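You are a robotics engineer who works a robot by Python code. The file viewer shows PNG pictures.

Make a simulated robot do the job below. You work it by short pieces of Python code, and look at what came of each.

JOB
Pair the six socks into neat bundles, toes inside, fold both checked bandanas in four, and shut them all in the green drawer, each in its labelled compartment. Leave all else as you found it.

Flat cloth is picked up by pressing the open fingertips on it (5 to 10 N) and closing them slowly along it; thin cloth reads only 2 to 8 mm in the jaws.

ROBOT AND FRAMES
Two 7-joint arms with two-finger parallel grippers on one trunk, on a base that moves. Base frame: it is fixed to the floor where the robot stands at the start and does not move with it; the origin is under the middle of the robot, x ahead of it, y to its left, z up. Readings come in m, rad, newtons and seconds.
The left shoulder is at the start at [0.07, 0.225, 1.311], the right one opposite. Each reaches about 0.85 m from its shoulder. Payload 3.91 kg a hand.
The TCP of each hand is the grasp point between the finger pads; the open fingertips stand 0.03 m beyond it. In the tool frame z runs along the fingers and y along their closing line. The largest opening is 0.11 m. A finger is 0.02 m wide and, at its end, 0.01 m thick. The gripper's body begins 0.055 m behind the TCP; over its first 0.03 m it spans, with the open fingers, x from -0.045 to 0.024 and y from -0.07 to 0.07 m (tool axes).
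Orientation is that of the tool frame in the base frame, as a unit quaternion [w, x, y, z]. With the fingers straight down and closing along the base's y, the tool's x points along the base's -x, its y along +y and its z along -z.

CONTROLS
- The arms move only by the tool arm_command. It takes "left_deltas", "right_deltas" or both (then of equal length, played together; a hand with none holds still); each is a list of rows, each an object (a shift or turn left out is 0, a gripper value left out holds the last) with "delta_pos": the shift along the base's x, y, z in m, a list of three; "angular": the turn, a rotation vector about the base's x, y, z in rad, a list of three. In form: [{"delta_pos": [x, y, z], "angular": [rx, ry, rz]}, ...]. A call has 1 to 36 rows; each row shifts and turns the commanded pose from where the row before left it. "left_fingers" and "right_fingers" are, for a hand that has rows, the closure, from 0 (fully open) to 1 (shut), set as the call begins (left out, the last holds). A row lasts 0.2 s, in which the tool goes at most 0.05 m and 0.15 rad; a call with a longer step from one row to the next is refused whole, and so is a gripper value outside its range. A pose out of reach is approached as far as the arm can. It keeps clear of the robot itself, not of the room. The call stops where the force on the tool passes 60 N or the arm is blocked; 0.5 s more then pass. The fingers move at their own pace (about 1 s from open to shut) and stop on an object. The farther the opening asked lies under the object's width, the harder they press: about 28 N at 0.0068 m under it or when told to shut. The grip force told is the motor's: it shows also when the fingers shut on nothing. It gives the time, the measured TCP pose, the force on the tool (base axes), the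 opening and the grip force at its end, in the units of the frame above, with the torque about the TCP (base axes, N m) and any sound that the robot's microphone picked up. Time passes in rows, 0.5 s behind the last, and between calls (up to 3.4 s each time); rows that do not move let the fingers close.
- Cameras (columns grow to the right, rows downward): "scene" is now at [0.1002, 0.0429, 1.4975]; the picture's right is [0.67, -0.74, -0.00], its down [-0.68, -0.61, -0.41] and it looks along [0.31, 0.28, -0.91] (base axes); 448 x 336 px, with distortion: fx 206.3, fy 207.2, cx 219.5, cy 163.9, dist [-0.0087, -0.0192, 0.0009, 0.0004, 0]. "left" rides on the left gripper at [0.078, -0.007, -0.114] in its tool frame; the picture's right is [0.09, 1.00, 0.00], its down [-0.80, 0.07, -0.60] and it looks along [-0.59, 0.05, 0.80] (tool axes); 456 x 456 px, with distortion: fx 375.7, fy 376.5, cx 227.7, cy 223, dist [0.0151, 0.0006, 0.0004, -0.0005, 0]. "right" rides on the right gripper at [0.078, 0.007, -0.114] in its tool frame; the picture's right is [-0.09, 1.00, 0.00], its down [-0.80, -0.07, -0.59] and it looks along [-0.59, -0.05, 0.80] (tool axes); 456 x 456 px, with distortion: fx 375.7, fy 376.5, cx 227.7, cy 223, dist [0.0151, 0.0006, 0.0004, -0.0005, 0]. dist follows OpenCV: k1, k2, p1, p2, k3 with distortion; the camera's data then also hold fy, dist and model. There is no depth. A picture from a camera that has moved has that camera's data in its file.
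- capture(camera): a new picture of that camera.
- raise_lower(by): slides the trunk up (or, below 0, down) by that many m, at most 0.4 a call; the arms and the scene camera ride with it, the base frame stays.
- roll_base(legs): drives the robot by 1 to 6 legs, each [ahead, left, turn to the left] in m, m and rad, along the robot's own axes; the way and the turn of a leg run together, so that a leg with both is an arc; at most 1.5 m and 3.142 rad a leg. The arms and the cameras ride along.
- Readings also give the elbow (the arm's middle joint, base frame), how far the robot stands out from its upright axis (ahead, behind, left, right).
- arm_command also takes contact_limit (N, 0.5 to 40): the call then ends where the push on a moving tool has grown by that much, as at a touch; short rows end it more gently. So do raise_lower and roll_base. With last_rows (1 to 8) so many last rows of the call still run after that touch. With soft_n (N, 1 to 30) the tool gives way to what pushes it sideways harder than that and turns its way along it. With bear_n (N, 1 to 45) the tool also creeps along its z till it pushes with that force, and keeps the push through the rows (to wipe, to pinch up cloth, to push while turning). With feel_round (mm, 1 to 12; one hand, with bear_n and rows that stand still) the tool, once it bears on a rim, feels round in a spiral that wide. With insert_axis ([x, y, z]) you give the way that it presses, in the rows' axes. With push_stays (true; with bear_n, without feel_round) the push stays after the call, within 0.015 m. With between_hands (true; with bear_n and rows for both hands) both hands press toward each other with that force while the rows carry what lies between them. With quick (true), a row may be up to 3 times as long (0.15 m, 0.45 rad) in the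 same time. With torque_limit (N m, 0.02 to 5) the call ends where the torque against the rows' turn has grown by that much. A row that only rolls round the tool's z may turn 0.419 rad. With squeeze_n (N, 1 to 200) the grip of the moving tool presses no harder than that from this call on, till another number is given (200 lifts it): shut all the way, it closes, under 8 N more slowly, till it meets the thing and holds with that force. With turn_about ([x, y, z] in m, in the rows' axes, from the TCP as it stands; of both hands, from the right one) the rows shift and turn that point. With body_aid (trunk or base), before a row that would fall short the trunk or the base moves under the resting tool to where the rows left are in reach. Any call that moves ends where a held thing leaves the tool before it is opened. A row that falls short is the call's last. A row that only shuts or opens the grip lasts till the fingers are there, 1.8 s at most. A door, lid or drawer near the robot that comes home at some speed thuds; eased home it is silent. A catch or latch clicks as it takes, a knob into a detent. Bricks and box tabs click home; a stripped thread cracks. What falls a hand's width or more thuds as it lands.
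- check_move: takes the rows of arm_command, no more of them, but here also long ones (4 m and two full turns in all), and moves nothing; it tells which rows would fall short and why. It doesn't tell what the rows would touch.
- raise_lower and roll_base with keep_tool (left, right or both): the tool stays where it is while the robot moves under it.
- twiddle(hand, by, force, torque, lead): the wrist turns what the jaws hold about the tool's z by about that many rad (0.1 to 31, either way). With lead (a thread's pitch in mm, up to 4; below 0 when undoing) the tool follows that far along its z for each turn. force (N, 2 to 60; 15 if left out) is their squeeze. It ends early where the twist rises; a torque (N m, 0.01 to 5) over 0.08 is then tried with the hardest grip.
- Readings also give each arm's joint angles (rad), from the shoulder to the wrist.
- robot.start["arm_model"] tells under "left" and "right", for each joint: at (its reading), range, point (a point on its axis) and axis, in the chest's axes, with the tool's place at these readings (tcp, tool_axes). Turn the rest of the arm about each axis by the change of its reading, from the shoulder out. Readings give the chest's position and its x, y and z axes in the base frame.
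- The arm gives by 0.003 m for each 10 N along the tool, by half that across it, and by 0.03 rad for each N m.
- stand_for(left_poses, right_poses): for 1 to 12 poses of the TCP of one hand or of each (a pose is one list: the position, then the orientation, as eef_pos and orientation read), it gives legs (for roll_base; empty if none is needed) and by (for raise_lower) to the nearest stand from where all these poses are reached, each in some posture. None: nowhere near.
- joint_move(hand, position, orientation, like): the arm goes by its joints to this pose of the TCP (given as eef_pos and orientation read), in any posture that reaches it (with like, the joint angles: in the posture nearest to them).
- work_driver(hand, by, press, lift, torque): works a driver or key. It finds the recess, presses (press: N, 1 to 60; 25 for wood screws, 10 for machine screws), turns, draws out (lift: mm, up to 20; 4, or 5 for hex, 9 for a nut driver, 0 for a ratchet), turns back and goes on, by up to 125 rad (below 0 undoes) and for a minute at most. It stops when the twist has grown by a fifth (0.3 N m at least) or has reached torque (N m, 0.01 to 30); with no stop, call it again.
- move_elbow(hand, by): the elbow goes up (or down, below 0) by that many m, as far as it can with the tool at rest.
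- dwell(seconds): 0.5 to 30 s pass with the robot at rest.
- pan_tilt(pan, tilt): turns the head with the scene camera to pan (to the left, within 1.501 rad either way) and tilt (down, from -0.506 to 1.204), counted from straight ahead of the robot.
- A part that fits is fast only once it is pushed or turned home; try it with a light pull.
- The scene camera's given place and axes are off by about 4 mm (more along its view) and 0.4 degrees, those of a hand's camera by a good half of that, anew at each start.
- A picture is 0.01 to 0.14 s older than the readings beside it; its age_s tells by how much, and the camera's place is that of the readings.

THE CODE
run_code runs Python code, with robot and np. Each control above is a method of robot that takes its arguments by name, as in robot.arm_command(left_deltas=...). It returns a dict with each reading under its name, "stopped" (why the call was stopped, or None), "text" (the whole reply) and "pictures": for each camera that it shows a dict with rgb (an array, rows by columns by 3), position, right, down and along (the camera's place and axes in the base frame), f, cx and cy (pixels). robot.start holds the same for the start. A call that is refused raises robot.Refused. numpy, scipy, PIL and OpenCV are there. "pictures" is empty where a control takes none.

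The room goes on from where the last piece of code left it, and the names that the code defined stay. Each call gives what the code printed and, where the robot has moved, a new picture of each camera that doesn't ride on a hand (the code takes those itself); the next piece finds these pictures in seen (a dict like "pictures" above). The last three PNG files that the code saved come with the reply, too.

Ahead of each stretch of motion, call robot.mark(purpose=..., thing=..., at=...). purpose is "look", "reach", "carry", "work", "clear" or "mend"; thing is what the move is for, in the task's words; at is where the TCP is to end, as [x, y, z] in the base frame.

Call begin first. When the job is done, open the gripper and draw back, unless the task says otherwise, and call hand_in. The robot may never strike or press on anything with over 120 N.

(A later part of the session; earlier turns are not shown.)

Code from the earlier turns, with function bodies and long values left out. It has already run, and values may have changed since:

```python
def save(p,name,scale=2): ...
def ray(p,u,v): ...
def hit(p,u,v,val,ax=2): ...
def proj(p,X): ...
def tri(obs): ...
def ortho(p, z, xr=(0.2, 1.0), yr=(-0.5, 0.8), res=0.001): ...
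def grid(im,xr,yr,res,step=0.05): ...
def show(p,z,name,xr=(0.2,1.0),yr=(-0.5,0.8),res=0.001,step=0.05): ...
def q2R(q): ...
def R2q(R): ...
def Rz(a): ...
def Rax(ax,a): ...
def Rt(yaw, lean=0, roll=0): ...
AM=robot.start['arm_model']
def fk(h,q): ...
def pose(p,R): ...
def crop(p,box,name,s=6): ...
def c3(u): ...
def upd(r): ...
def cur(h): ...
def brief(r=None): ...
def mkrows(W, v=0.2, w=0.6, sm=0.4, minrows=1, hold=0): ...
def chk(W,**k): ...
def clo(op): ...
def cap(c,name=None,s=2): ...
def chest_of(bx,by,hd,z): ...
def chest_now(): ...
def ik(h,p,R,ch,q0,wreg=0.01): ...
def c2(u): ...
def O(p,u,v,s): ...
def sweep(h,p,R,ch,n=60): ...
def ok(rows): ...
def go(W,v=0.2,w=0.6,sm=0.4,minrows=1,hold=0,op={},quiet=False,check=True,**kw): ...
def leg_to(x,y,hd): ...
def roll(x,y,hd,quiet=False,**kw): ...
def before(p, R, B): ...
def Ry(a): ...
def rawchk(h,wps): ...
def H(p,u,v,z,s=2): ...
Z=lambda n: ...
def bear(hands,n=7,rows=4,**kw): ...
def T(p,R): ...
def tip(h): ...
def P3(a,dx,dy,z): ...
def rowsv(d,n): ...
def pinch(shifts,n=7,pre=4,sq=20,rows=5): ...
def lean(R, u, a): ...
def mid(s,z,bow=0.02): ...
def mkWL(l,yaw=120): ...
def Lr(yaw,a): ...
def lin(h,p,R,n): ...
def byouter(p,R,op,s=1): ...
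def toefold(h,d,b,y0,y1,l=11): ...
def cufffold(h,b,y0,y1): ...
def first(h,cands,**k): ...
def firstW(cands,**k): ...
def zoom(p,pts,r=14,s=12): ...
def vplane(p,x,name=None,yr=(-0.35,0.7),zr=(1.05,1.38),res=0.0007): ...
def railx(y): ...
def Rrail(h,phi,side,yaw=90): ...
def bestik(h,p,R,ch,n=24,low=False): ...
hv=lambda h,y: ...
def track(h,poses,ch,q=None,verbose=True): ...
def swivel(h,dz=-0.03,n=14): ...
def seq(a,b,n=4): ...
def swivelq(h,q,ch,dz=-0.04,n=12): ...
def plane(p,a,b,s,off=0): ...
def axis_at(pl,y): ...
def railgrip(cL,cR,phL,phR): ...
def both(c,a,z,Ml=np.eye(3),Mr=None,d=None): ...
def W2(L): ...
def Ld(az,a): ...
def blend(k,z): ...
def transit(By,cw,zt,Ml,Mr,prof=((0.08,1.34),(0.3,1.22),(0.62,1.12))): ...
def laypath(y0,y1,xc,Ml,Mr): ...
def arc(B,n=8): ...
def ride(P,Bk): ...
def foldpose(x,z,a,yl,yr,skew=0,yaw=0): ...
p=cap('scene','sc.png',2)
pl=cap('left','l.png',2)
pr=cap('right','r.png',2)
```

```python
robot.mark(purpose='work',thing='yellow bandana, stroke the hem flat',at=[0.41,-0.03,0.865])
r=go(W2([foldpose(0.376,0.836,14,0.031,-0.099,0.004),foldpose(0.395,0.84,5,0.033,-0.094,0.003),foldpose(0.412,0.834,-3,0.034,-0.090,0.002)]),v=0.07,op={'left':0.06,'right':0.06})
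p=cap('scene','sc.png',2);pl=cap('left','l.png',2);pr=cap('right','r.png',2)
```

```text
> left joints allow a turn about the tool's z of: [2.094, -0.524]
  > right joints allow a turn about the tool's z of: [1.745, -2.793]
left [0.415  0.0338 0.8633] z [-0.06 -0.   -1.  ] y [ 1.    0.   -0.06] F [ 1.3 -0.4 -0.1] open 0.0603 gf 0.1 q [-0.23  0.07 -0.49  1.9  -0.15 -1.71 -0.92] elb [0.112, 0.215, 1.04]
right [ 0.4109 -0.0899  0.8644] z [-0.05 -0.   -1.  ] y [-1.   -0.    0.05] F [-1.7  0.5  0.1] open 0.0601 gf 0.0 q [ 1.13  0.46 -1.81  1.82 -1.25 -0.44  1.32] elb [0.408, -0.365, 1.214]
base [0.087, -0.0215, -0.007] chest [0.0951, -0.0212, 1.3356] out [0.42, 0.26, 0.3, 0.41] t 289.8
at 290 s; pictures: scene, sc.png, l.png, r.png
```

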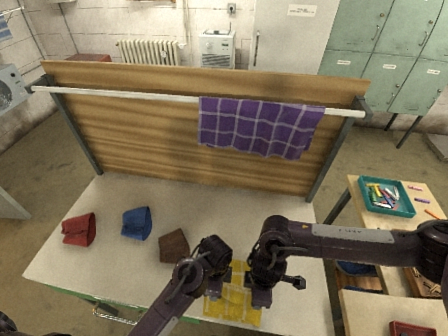

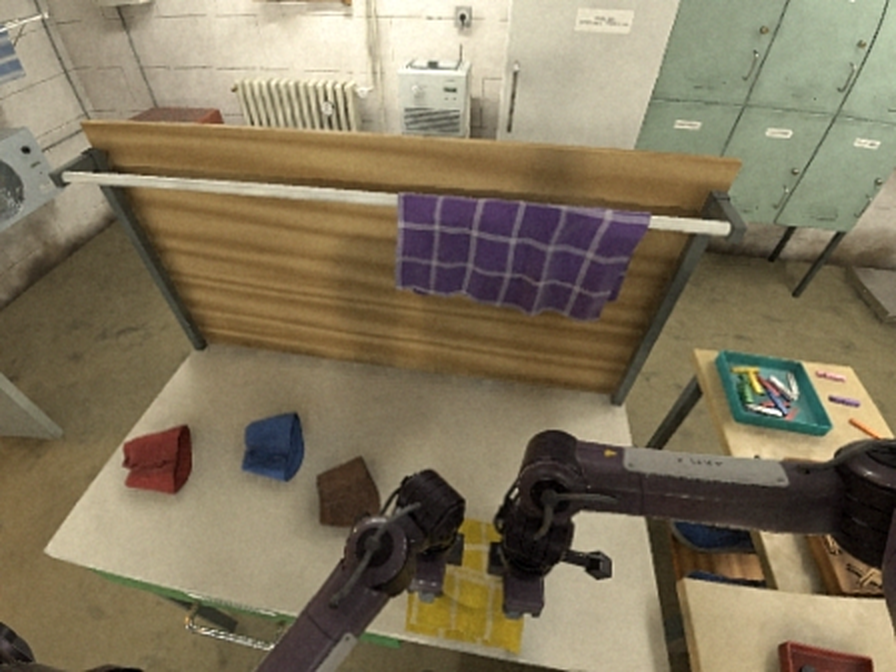

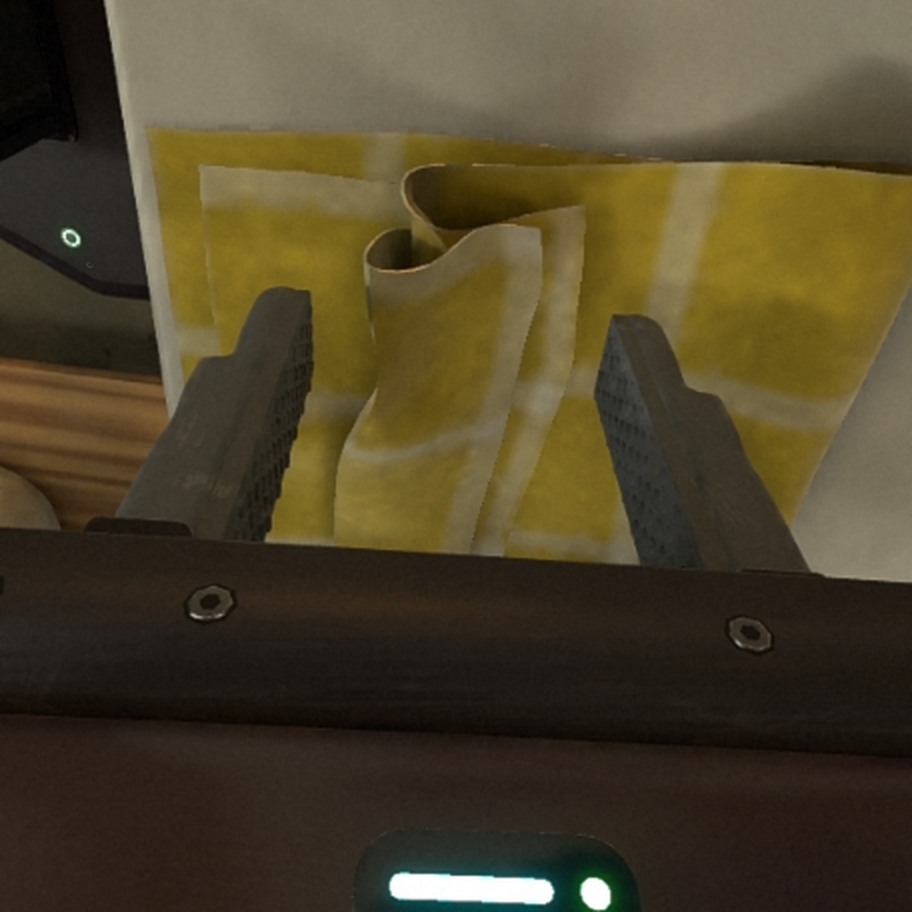

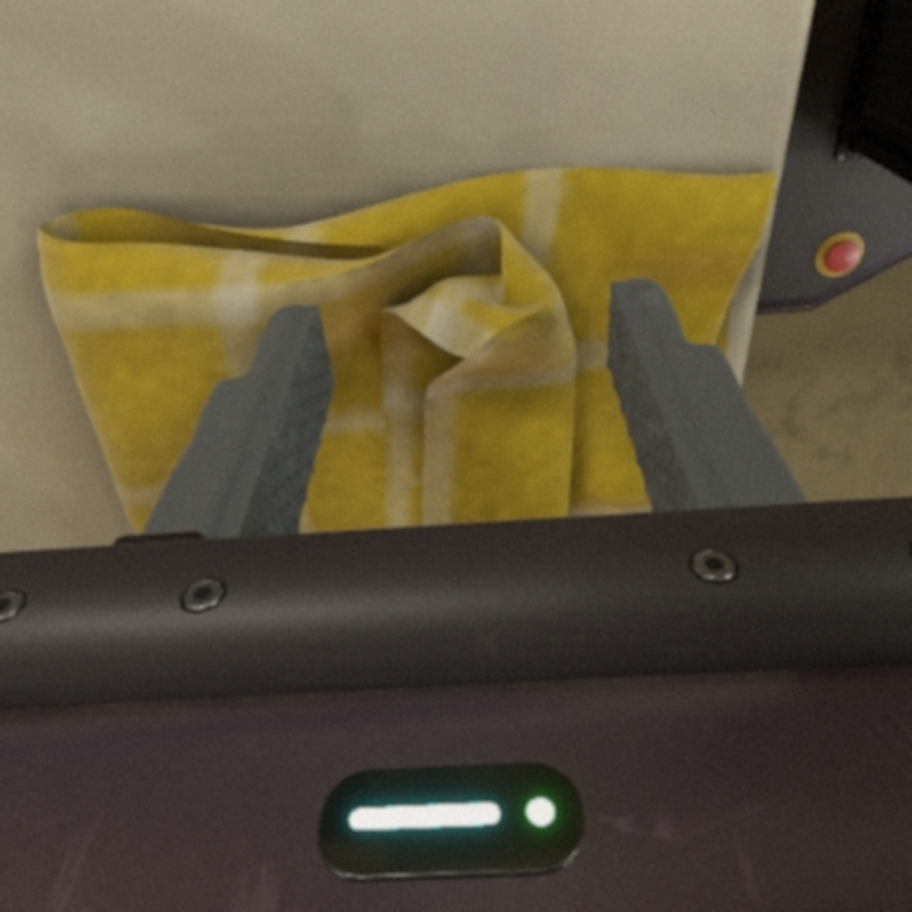

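```python
W=W2([foldpose(0.413,0.813,-4,0.034,-0.090,0.002),foldpose(0.403,0.8105,-4,0.034,-0.090,0.002),foldpose(0.36,0.8115,-4,0.034,-0.090,0.002),foldpose(0.325,0.814,-3,0.034,-0.090,0.002),foldpose(0.312,0.835,0,0.034,-0.090,0.002)])
r=go(W,v=[0.04,0.04,0.05,0.06,0.08])
p=cap('scene','sc.png',2);pl=cap('left','l.png',2);pr=cap('right','r.png',2)
```

```text
> left joints allow a turn about the tool's z of: [2.967, -2.618]
  > right joints allow a turn about the tool's z of: [1.396, -2.967]
left [0.3146 0.0345 0.8657] z [ 0.  0. -1.] y [1. 0. 0.] F [-0.5  0.7 -2.6] open 0.0603 gf 0.0 q [-0.38  0.38 -0.74  2.12 -0.1  -1.59 -0.65] elb [0.071, 0.302, 1.068]
right [ 0.3096 -0.0899  0.8646] z [-0.01  0.   -1.  ] y [-1.   -0.    0.01] F [ 1.1 -0.5 -0.7] open 0.0601 gf 0.1 q [ 1.03  0.46 -1.9   2.06 -1.28 -0.69  1.57] elb [0.394, -0.363, 1.189]
base [0.087, -0.0215, -0.007] chest [0.0941, -0.0211, 1.3368] out [0.38, 0.26, 0.4, 0.41] t 293.2
at 293 s; pictures: scene, sc.png, l.png, r.png
```

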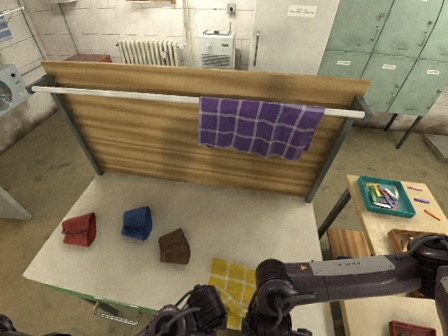

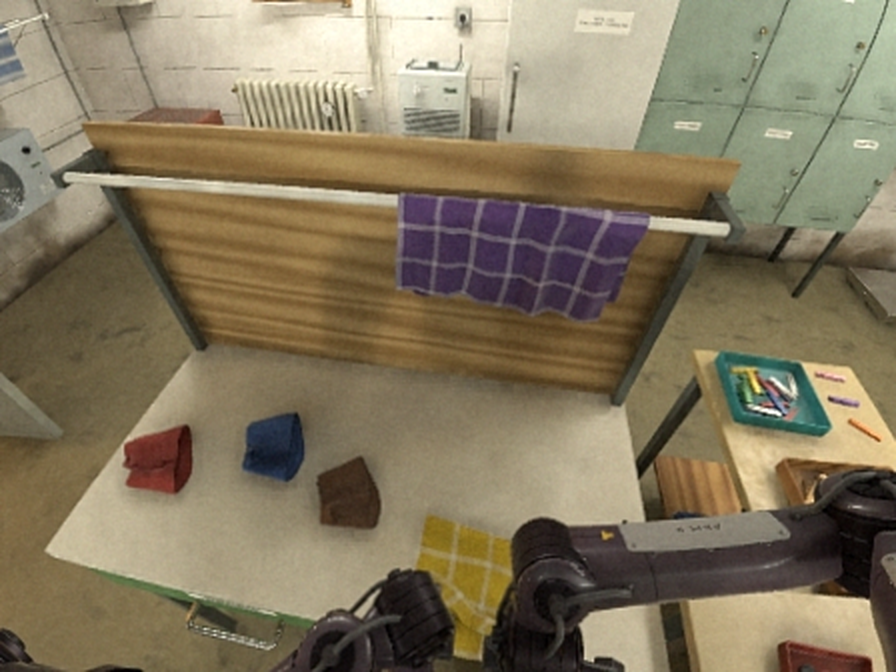

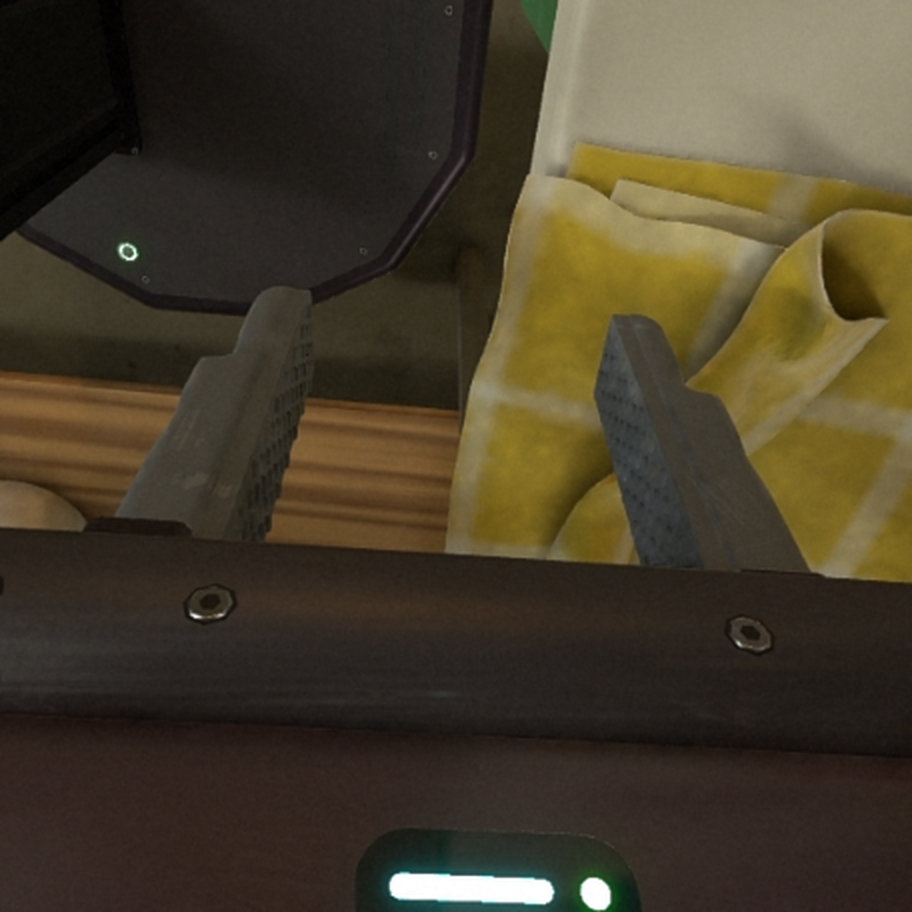

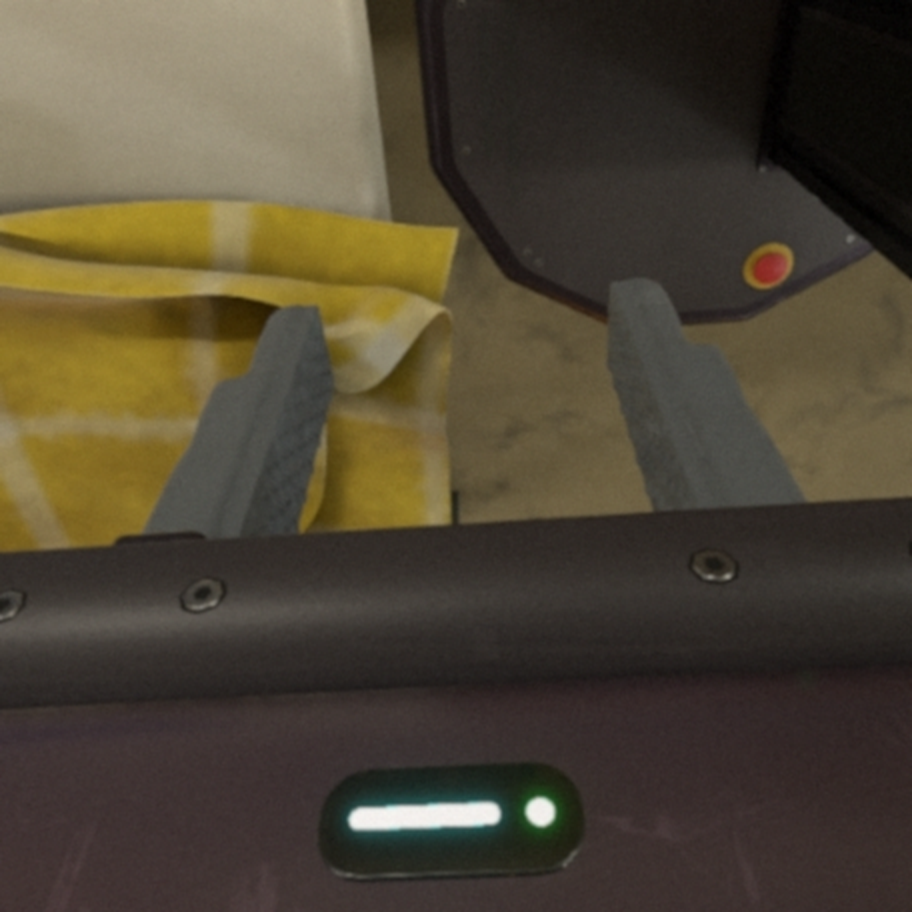

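```python
show(pl,0.812,'tl.png',xr=(0.28,0.54),yr=(-0.15,0.11),res=0.0003,step=0.02)
show(pr,0.812,'tr.png',xr=(0.28,0.54),yr=(-0.15,0.11),res=0.0003,step=0.02)
show(p,0.81,'top.png',xr=(0.28,0.54),yr=(-0.15,0.11),res=0.0003,step=0.02)
```

```text
at 293 s; pictures: tl.png, tr.png, top.png
```

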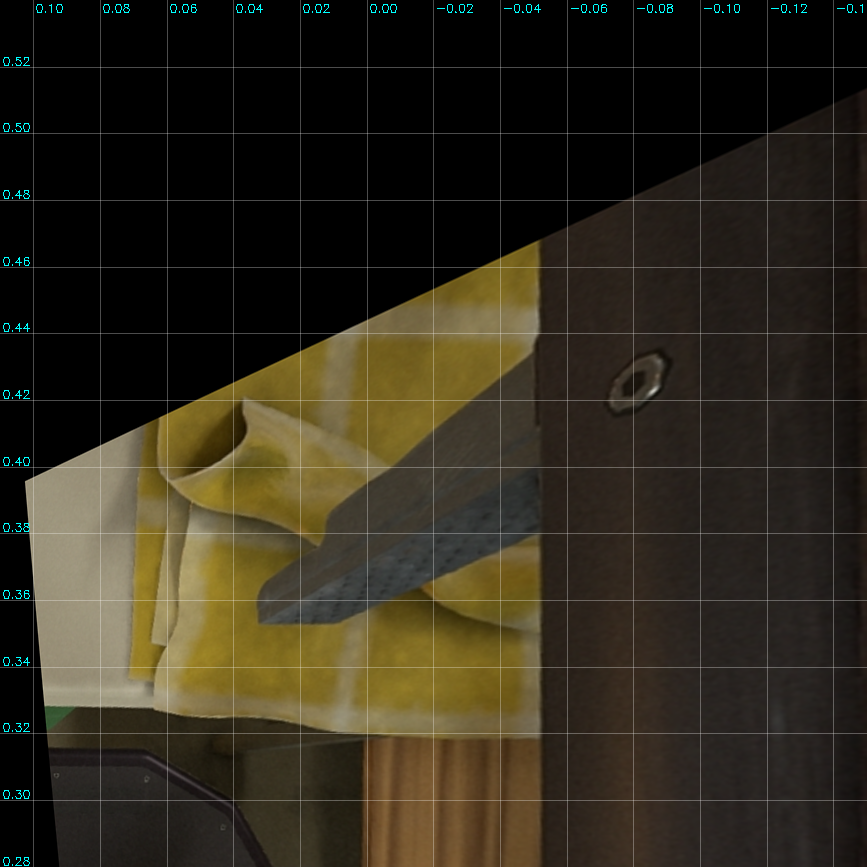

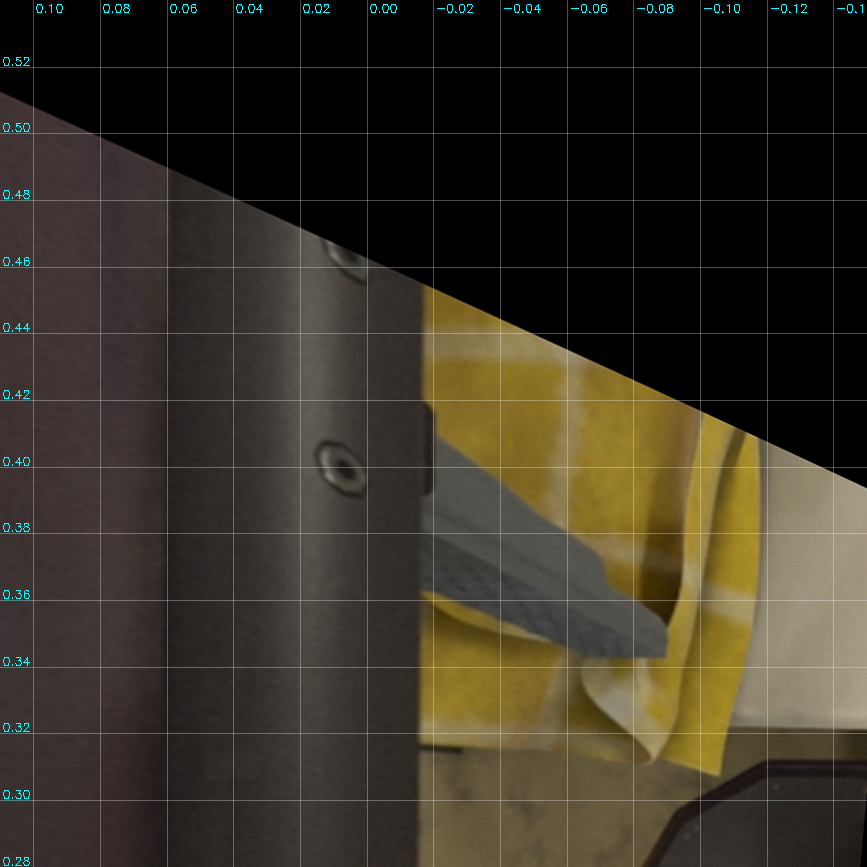

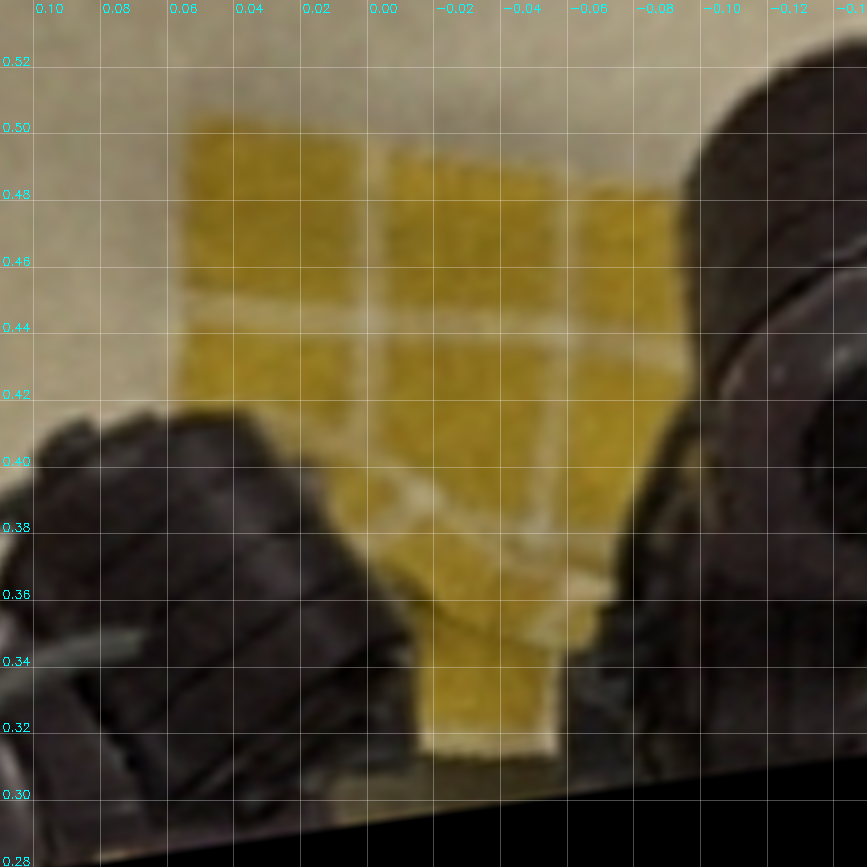

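```python
robot.mark(purpose='mend',thing='yellow bandana, turned-back corner',at=[0.39,0.04,0.87])
RS=Rz(-22)@Ry(-4)@Rt(-90)
W={'left':[T([0.33,0.036,0.858],Rz(-6)@Rt(-90)),T([0.385,0.038,0.856],RS),T([0.392,0.038,0.845],RS)],
   'right':[T([0.325,-0.11,0.87],Rt(90)),T([0.385,-0.16,0.90],Rt(90)),T([0.41,-0.18,0.91],Rt(90))]}
r=go(W,v=0.12,op={'left':0.10})
p=cap('scene','sc.png',2);pl=cap('left','l.png',2);pr=cap('right','r.png',2)
```

```text
> left joints allow a turn about the tool's z of: [1.92, -0.698]
  > right joints allow a turn about the tool's z of: [1.745, -4.538]
left [0.3933 0.0371 0.8744] z [-0.07  0.03 -1.  ] y [ 0.92 -0.37 -0.07] F [-1.3 -0.3 -0.6] open 0.1001 gf 0.0 q [-0.28  0.08 -0.49  1.97 -0.27 -1.76 -1.19] elb [0.098, 0.22, 1.043]
right [ 0.4102 -0.1795  0.9391] z [ 0.  0. -1.] y [-1. -0. -0.] F [-1.2 -0.8 -0.9] open 0.0601 gf 0.1 q [ 1.4   0.8  -1.91  2.17 -1.24 -0.35  1.32] elb [0.376, -0.451, 1.293]
base [0.087, -0.0215, -0.007] chest [0.0948, -0.0219, 1.336] out [0.4, 0.26, 0.31, 0.5] t 296.1
at 296 s; pictures: scene, sc.png, l.png, r.png
```

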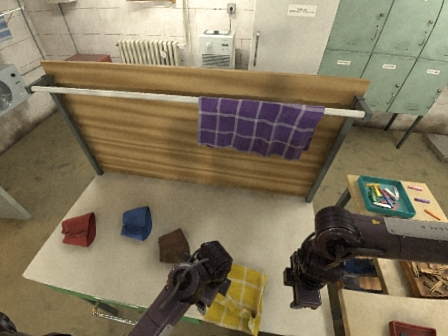

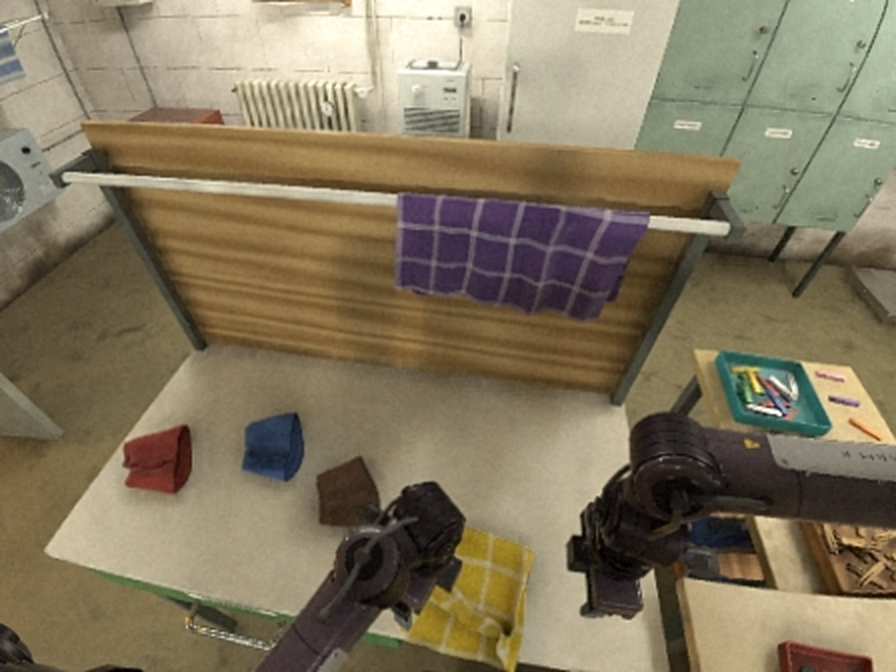

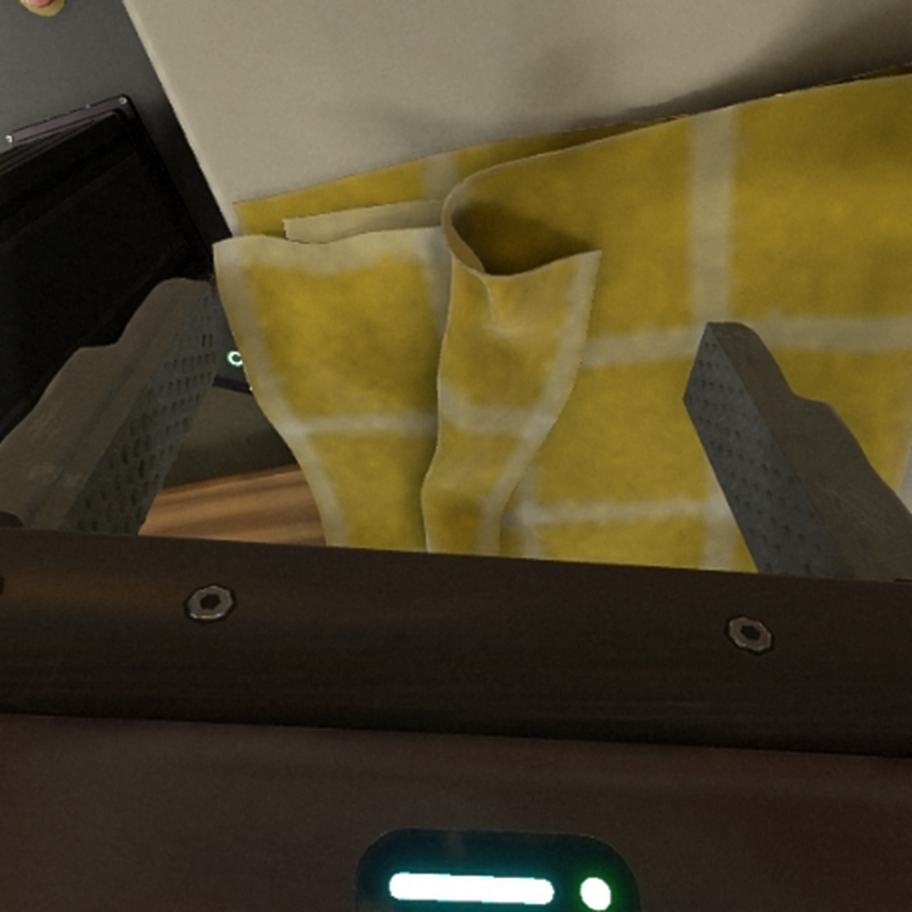

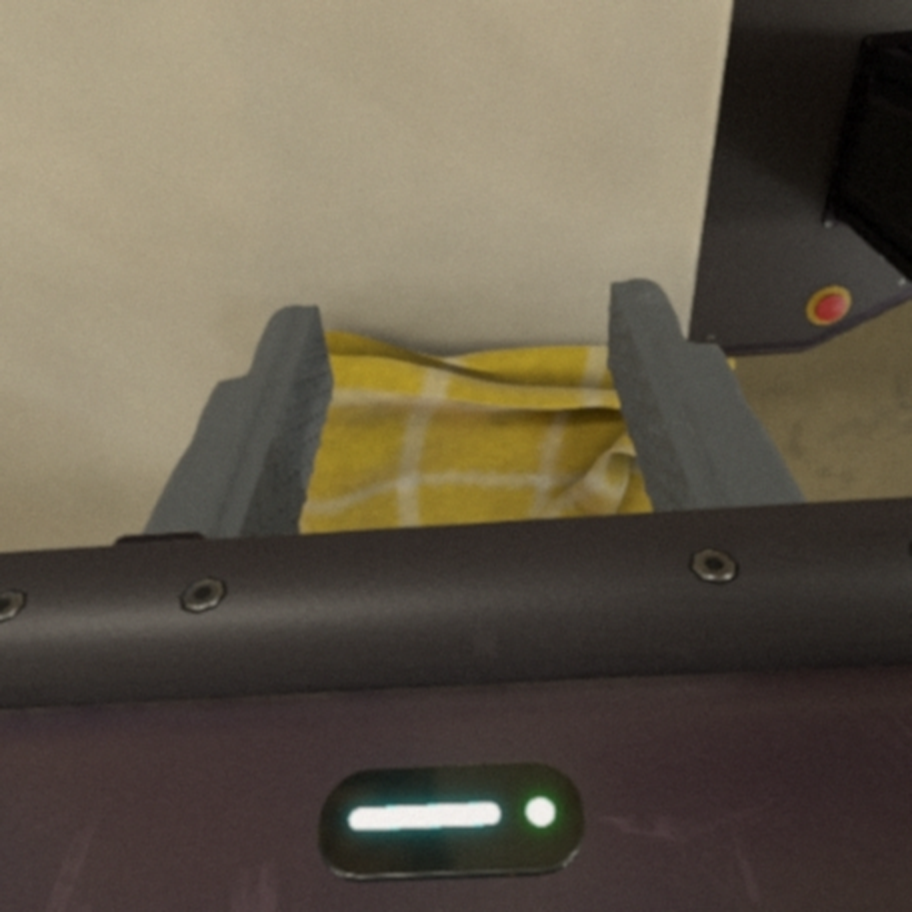

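```python
def camat(pic,h,P,R):
    p0,R0_=cur(h);M=R@R0_.T;d=dict(pic)
    d['position']=np.array(P)+M@(np.array(pic['position'])-p0)
    for k in('right','down','along'): d[k]=M@np.array(pic[k])
    return d
pl0=camat(pl,'left',[0.3146,0.0345,0.8657],Rt(-90))
for n,a,b in [('corner',(886,320),(601,251)),('bot corner',(577,142),(235,204)),('2nd corner',(618,180),(285,220)),('3rd corner',(528,175),(215,243)),('arch',(836,316),(486,274))]:
    print(n,tri([(pl0,a[0]/2-.25,a[1]/2-.25),(pl,b[0]/2-.25,b[1]/2-.25)]))
crop(p,(190,255,280,336),'c.png',9)
```

```text
corner (array([0.425 , 0.0335, 0.8052]), [1.8747418869720312e-06, 1.8747418868796828e-06])
bot corner (array([0.3388, 0.0689, 0.8023]), [0.00012830944764615656, 0.0001283094476461526])
2nd corner (array([0.3497, 0.0617, 0.8029]), [5.521387370766833e-07, 5.521387370690412e-07])
3rd corner (array([0.3289, 0.0609, 0.8023]), [2.2891811320513015e-05, 2.2891811320506625e-05])
arch (array([0.3988, 0.0437, 0.8269]), [0.0002856312003804378, 0.00028563120038043035])
at 296 s; pictures: c.png
```

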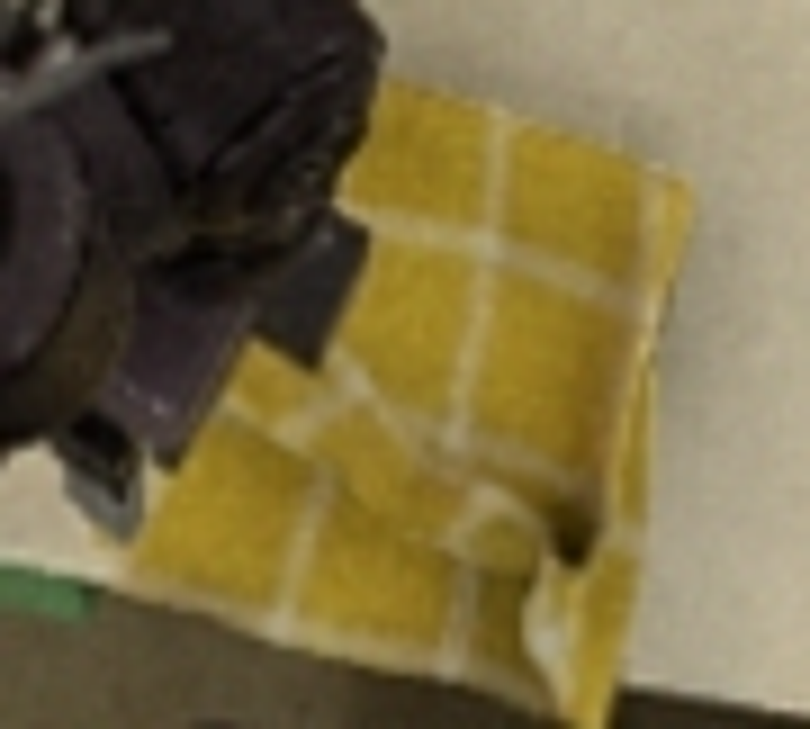

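```python
off=0.05*RS[:,1]
W={'left':[T(np.array(f)-off,RS) for f in ([0.438,0.016,0.812],[0.432,0.018,0.8065],[0.385,0.032,0.807],[0.338,0.046,0.809],[0.328,0.05,0.828])]}
r=go(W,v=[0.05,0.03,0.045,0.055,0.08])
p=cap('scene','sc.png',2);pl=cap('left','l.png',2);crop(p,(190,255,280,336),'c.png',9)
```

```text
> left joints allow a turn about the tool's z of: [2.618, -4.887]
left [0.2838 0.0681 0.8618] z [-0.07  0.03 -1.  ] y [ 0.92 -0.37 -0.07] F [ 1.3 -0.6 -2.3] open 0.1001 gf 0.0 q [-0.55  0.37 -0.58  2.18 -0.25 -1.6  -1.02] elb [0.029, 0.303, 1.086]
right [ 0.4102 -0.1794  0.9391] z [ 0.  0. -1.] y [-1. -0. -0.] F [-1.2 -0.8 -1. ] open 0.0601 gf 0.1 q [ 1.4   0.8  -1.91  2.16 -1.24 -0.35  1.31] elb [0.376, -0.451, 1.293]
base [0.087, -0.0215, -0.007] chest [0.0941, -0.0216, 1.336] out [0.4, 0.26, 0.4, 0.5] t 300.0
at 300 s; pictures: scene, sc.png, l.png, c.png
```

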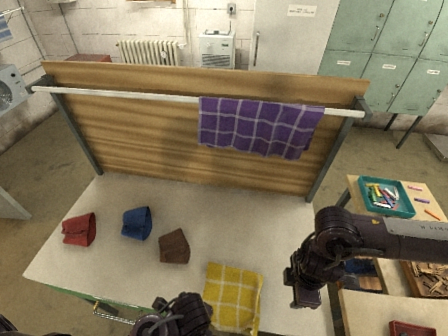

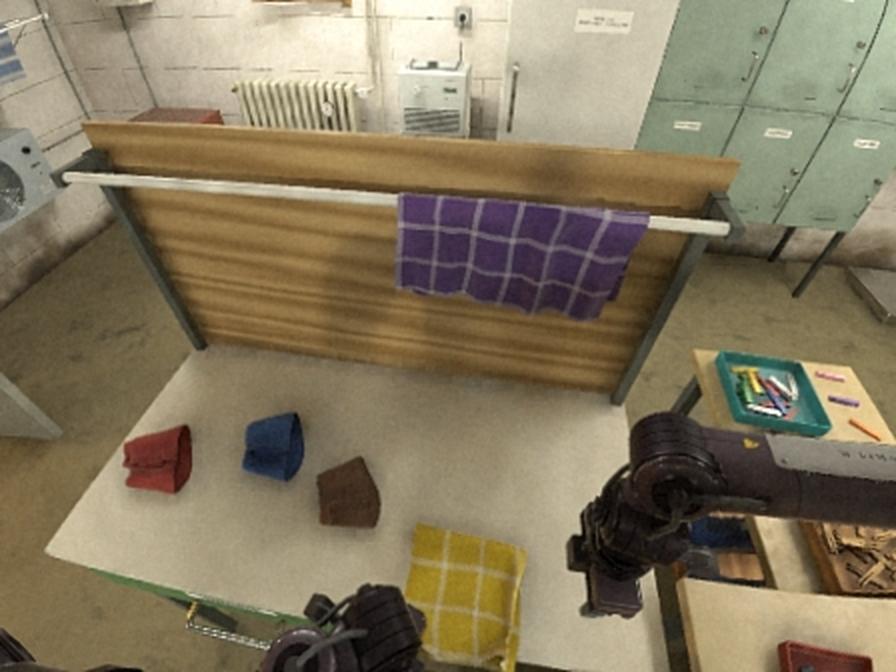

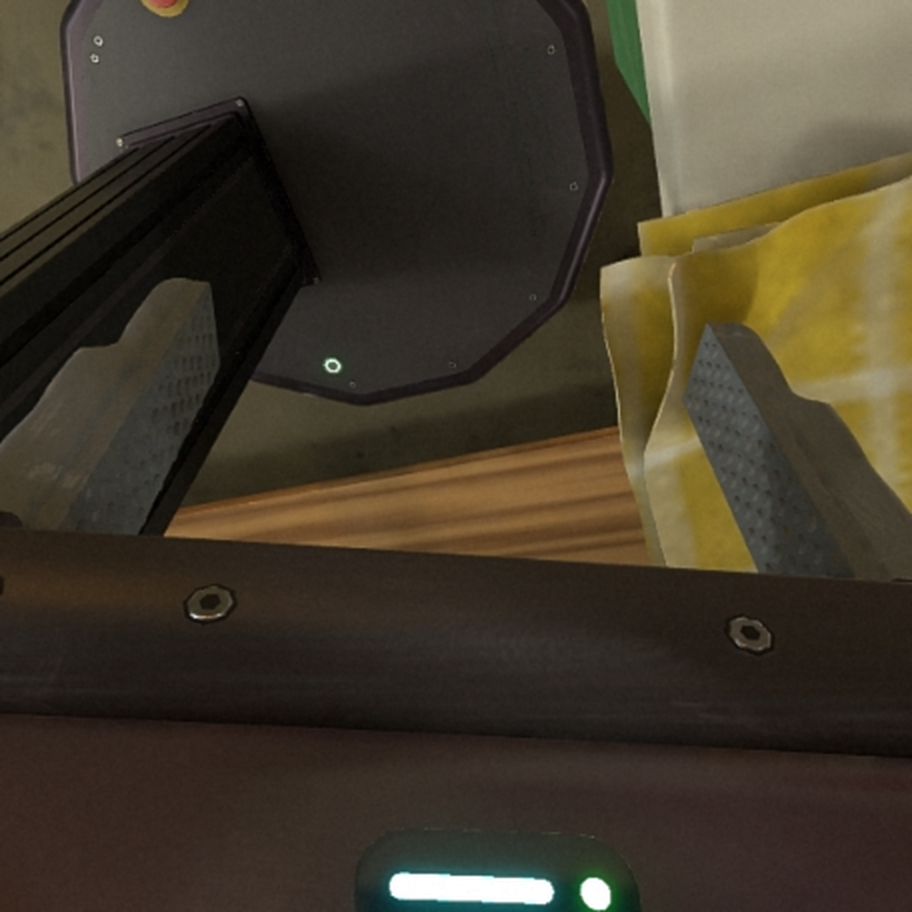

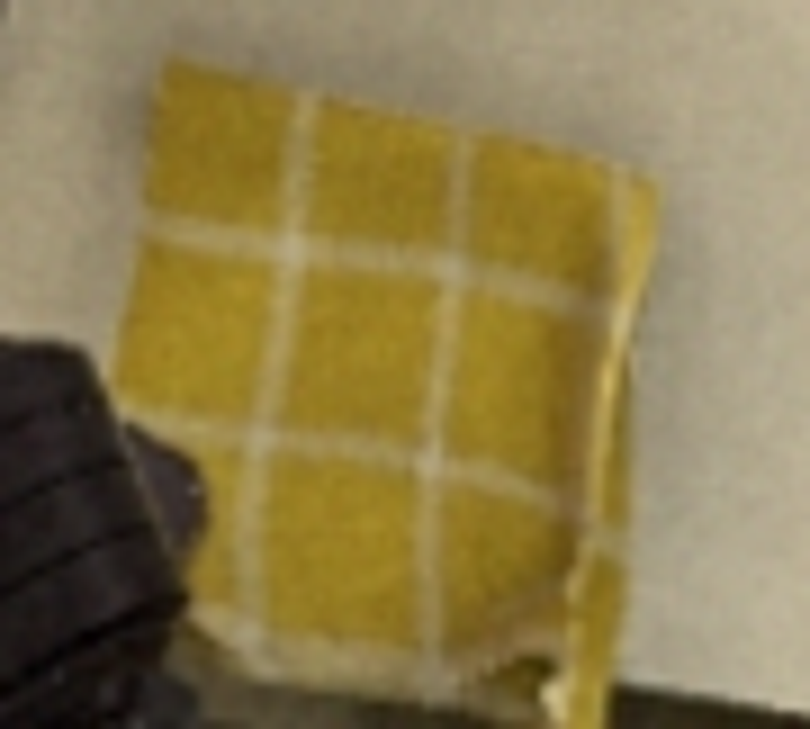

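```python
crop(p,(185,85,340,170),'c.png',6)
show(p,0.805,'top.png',xr=(0.28,0.85),yr=(-0.42,0.15),res=0.0006,step=0.05)
def onx(pic,u,v,x,s=2):
    o,d=ray(pic,u/s-(s-1)/(2*s),v/s-(s-1)/(2*s));return o+d*(x-o[0])/d[0]
for uv in((398,197),(650,218),(397,287),(600,320),(480,300)): print(uv,onx(p,*uv,0.738).round(3))
```

```text
(398, 197) [0.738 0.12  1.28 ]
(650, 218) [ 0.738 -0.212  1.276]
(397, 287) [0.738 0.134 1.122]
(600, 320) [ 0.738 -0.198  1.092]
(480, 300) [ 0.738 -0.003  1.11 ]
at 300 s; pictures: c.png, top.png
```

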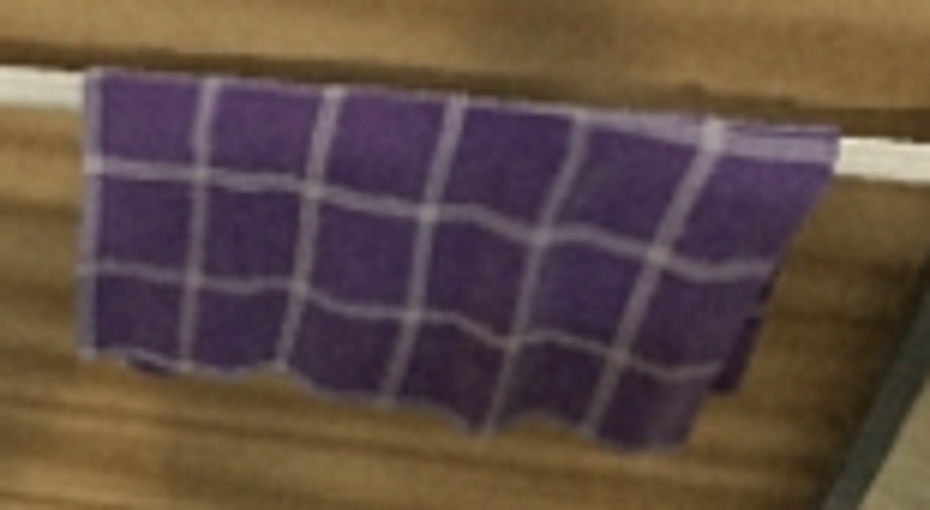

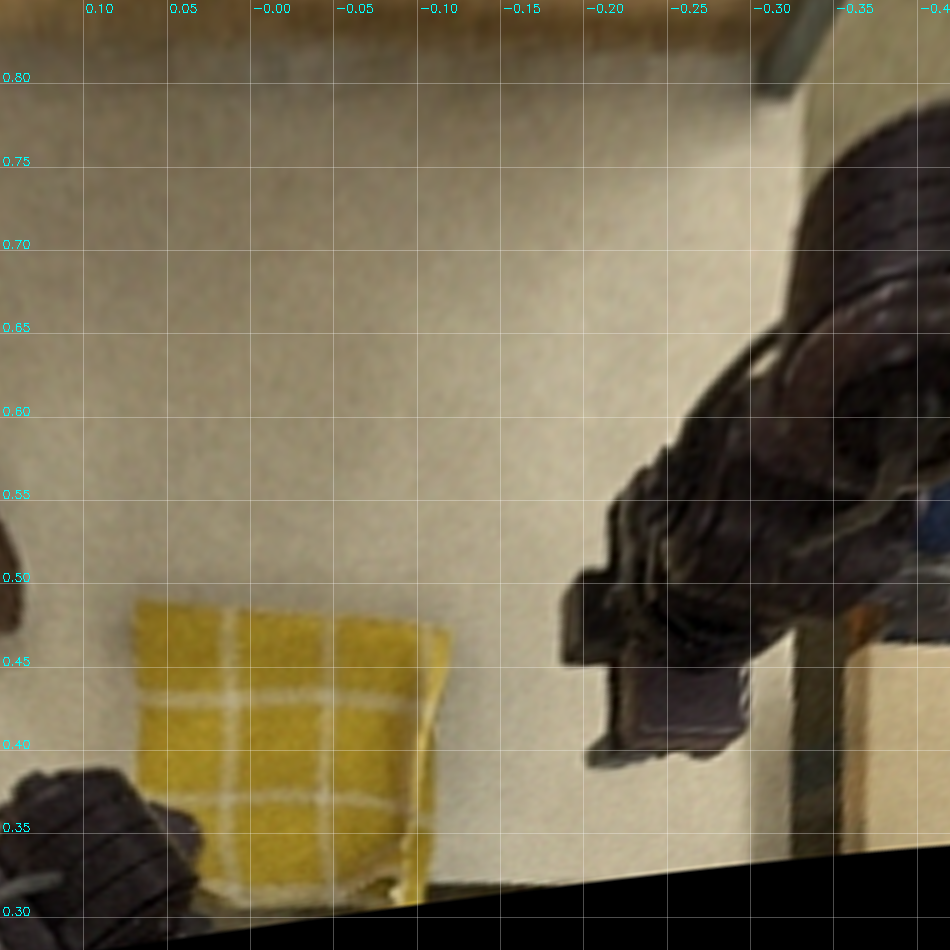

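```python
lo,hi=np.array(AM['left']['range']).T
for bx in (0.087,0.04):
  ch=chest_of(bx,-0.0215,-0.4,1.436)
  for h,y,yaw,phs in(('left',0.099,-90,(10,18,25)),('right',-0.191,90,(35,50))):
    for ph in phs:
        for nm,z,dx in(('grip',1.262,0),('hover',1.312,-0.01)):
            P,R=T([railx(y)+dx,y,z],Rrail(h,ph,0,yaw))
            b=bestik(h,P,R,ch,n=10)
            print(bx,h,ph,nm,None if b is None else (round(b[0],2),b[1].round(2),b[2].round(2)))
```

```text
0.087 left 10 grip None
0.087 left 10 hover None
0.087 left 18 grip (np.float64(0.03), array([ 0.84, -0.08, -0.2 ,  1.44,  0.07, -1.98, -1.41]), array([0.4 , 0.17, 1.25]))
0.087 left 18 hover None
0.087 left 25 grip (np.float64(0.12), array([ 0.76, -0.06, -0.23,  1.56,  0.05, -1.89, -1.38]), array([0.38, 0.18, 1.23]))
0.087 left 25 hover (np.float64(0.0), array([ 0.85, -0.05, -0.26,  1.58,  0.14, -2.  , -1.44]), array([0.4 , 0.18, 1.25]))
0.087 right 35 grip (np.float64(0.25), array([ 0.61, -0.01, -0.15,  1.75, -0.03, -1.75, -1.4 ]), array([ 0.35, -0.24,  1.2 ]))
0.087 right 35 hover (np.float64(0.13), array([ 0.71,  0.01, -0.19,  1.78,  0.1 , -1.88, -1.49]), array([ 0.37, -0.25,  1.22]))
0.087 right 50 grip (np.float64(0.52), array([ 0.52,  0.12, -0.08,  1.86, -0.89, -1.46, -0.57]), array([ 0.33, -0.28,  1.19]))
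0.087 right 50 hover (np.float64(0.4), array([ 0.53,  0.07, -0.2 ,  1.96,  0.01, -1.61, -1.38]), array([ 0.33, -0.26,  1.19]))
0.04 left 10 grip (np.float64(0.09), array([ 1.08, -0.13, -0.11,  1.  ,  0.01, -1.92, -1.41]), array([0.39, 0.16, 1.32]))
0.04 left 10 hover None
0.04 left 18 grip (np.float64(0.15), array([ 0.97, -0.11, -0.15,  1.19,  0.01, -1.86, -1.39]), array([0.37, 0.17, 1.29]))
0.04 left 18 hover (np.float64(0.05), array([ 1.04, -0.12, -0.13,  1.22, -0.  , -1.96, -1.38]), array([0.38, 0.16, 1.3 ]))
0.04 left 25 grip (np.float64(0.22), array([ 0.88, -0.09, -0.18,  1.34, -0.01, -1.79, -1.36]), array([0.36, 0.17, 1.26]))
0.04 left 25 hover (np.float64(0.11), array([ 0.95, -0.1 , -0.16,  1.36, -0.02, -1.89, -1.36]), array([0.37, 0.17, 1.28]))
0.04 right 35 grip (np.float64(0.34), array([ 0.73, -0.03, -0.12,  1.54, -0.1 , -1.67, -1.36]), array([ 0.33, -0.24,  1.23]))
0.04 right 35 hover (np.float64(0.23), array([ 0.81, -0.03, -0.14,  1.58,  0.02, -1.78, -1.45]), array([ 0.34, -0.24,  1.24]))
0.04 right 50 grip (np.float64(0.59), array([ 0.68,  0.23, -0.2 ,  1.66, -0.88, -1.33, -0.47]), array([ 0.31, -0.31,  1.22]))
0.04 right 50 hover (np.float64(0.44), array([ 0.63,  0.04, -0.2 ,  1.77,  0.06, -1.53, -1.43]), array([ 0.31, -0.26,  1.21]))
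at 300 s; pictures: none, as the robot has not moved
```

```python
robot.mark(purpose='reach',thing='purple bandana',at=[0.73,-0.045,1.34])
r=upd(robot.raise_lower(by=0.10));brief(r)
r=roll(0.04,-0.025,0.8)
yL,yR=0.099,-0.191
def up(h,y,yaw,phi,mid):
    return [T(mid[0],Rrail(h,mid[1],0,yaw)),T([0.63,y,1.32],Rrail(h,45,0,yaw)),T([railx(y)-0.012,y,1.312],Rz(-0.8)@Rrail(h,phi,0,yaw))]
W={'left':up('left',yL,-90,24,([0.46,0.10,1.10],30)),'right':up('right',yR,90,42,([0.50,-0.19,1.14],30))}
r=chk(W,v=0.22)
```

```text
left [0.2841 0.0679 0.9607] z [-0.07  0.03 -1.  ] y [ 0.92 -0.37 -0.07] F [ 1.3 -0.4 -1.2] open 0.1001 gf 0.1 q [-0.54  0.38 -0.6   2.18 -0.2  -1.59 -1.05] elb [0.032, 0.307, 1.187]
right [ 0.4104 -0.1799  1.0388] z [ 0.  0. -1.] y [-1. -0. -0.] F [-0.9 -0.7 -0.1] open 0.0601 gf 0.0 q [ 1.42  0.8  -1.93  2.16 -1.23 -0.35  1.31] elb [0.377, -0.45, 1.396]
base [0.087, -0.0215, -0.007] chest [0.0946, -0.0217, 1.4367] out [0.4, 0.26, 0.4, 0.5] t 301.8
left [0.2313 0.0697 0.9618] z [-0.06  0.03 -1.  ] y [ 0.93 -0.35 -0.07] F [ 1.6 -0.5 -2.3] open 0.1001 gf 0.0 q [-0.54  0.39 -0.61  2.18 -0.2  -1.59 -1.04] elb [-0.022, 0.305, 1.187]
right [ 0.3629 -0.1756  1.0403] z [ 0.  0. -1.] y [-1.   -0.02 -0.  ] F [0.7 0.7 0.7] open 0.0601 gf 0.1 q [ 1.42  0.8  -1.93  2.17 -1.23 -0.35  1.32] elb [0.339, -0.447, 1.397]
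base [0.0408, -0.0271, 0.015] chest [0.0432, -0.024, 1.4367] out [0.4, 0.26, 0.4, 0.5] t 303.3
18 rows: every row is in reach
at 303 s; pictures: scene
```

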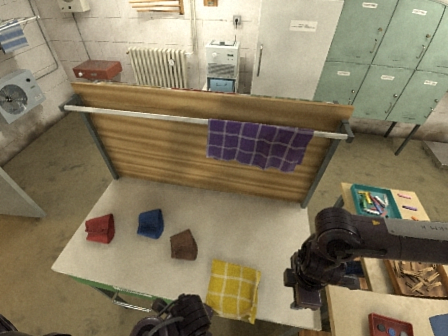

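```python
r=go(W,v=0.22,op={'left':0.046,'right':0.046})
p=cap('scene','sc.png',2);pl=cap('left','l.png',2);pr=cap('right','r.png',2)
print(tip('left'),tip('right'))
```

```text
> left joints allow a turn about the tool's z of: [2.443, -0.698]
  > right joints allow a turn about the tool's z of: [2.269, -4.189]
left [0.7204 0.0983 1.339 ] z [ 0.4  -0.01 -0.91] y [ 0.91 -0.02  0.4 ] F [ 1.8 -0.3 -1. ] open 0.0463 gf 0.0 q [ 0.96 -0.14 -0.12  1.35 -0.12 -1.91 -1.31] elb [0.367, 0.162, 1.285]
right [ 0.7079 -0.1911  1.3333] z [ 0.67 -0.01 -0.74] y [-0.74  0.01 -0.67] F [-1.7 -0.8  1.2] open 0.0455 gf 0.1 q [ 1.95  0.68 -1.77  1.6  -1.17 -0.3   0.91] elb [0.35, -0.416, 1.526]
base [0.041, -0.0271, 0.017] chest [0.0513, -0.0246, 1.4372] out [0.72, 0.26, 0.29, 0.47] t 307.3
[0.7325 0.098  1.3116] [ 0.728  -0.1913  1.311 ]
at 307 s; pictures: scene, sc.png, l.png, r.png
```

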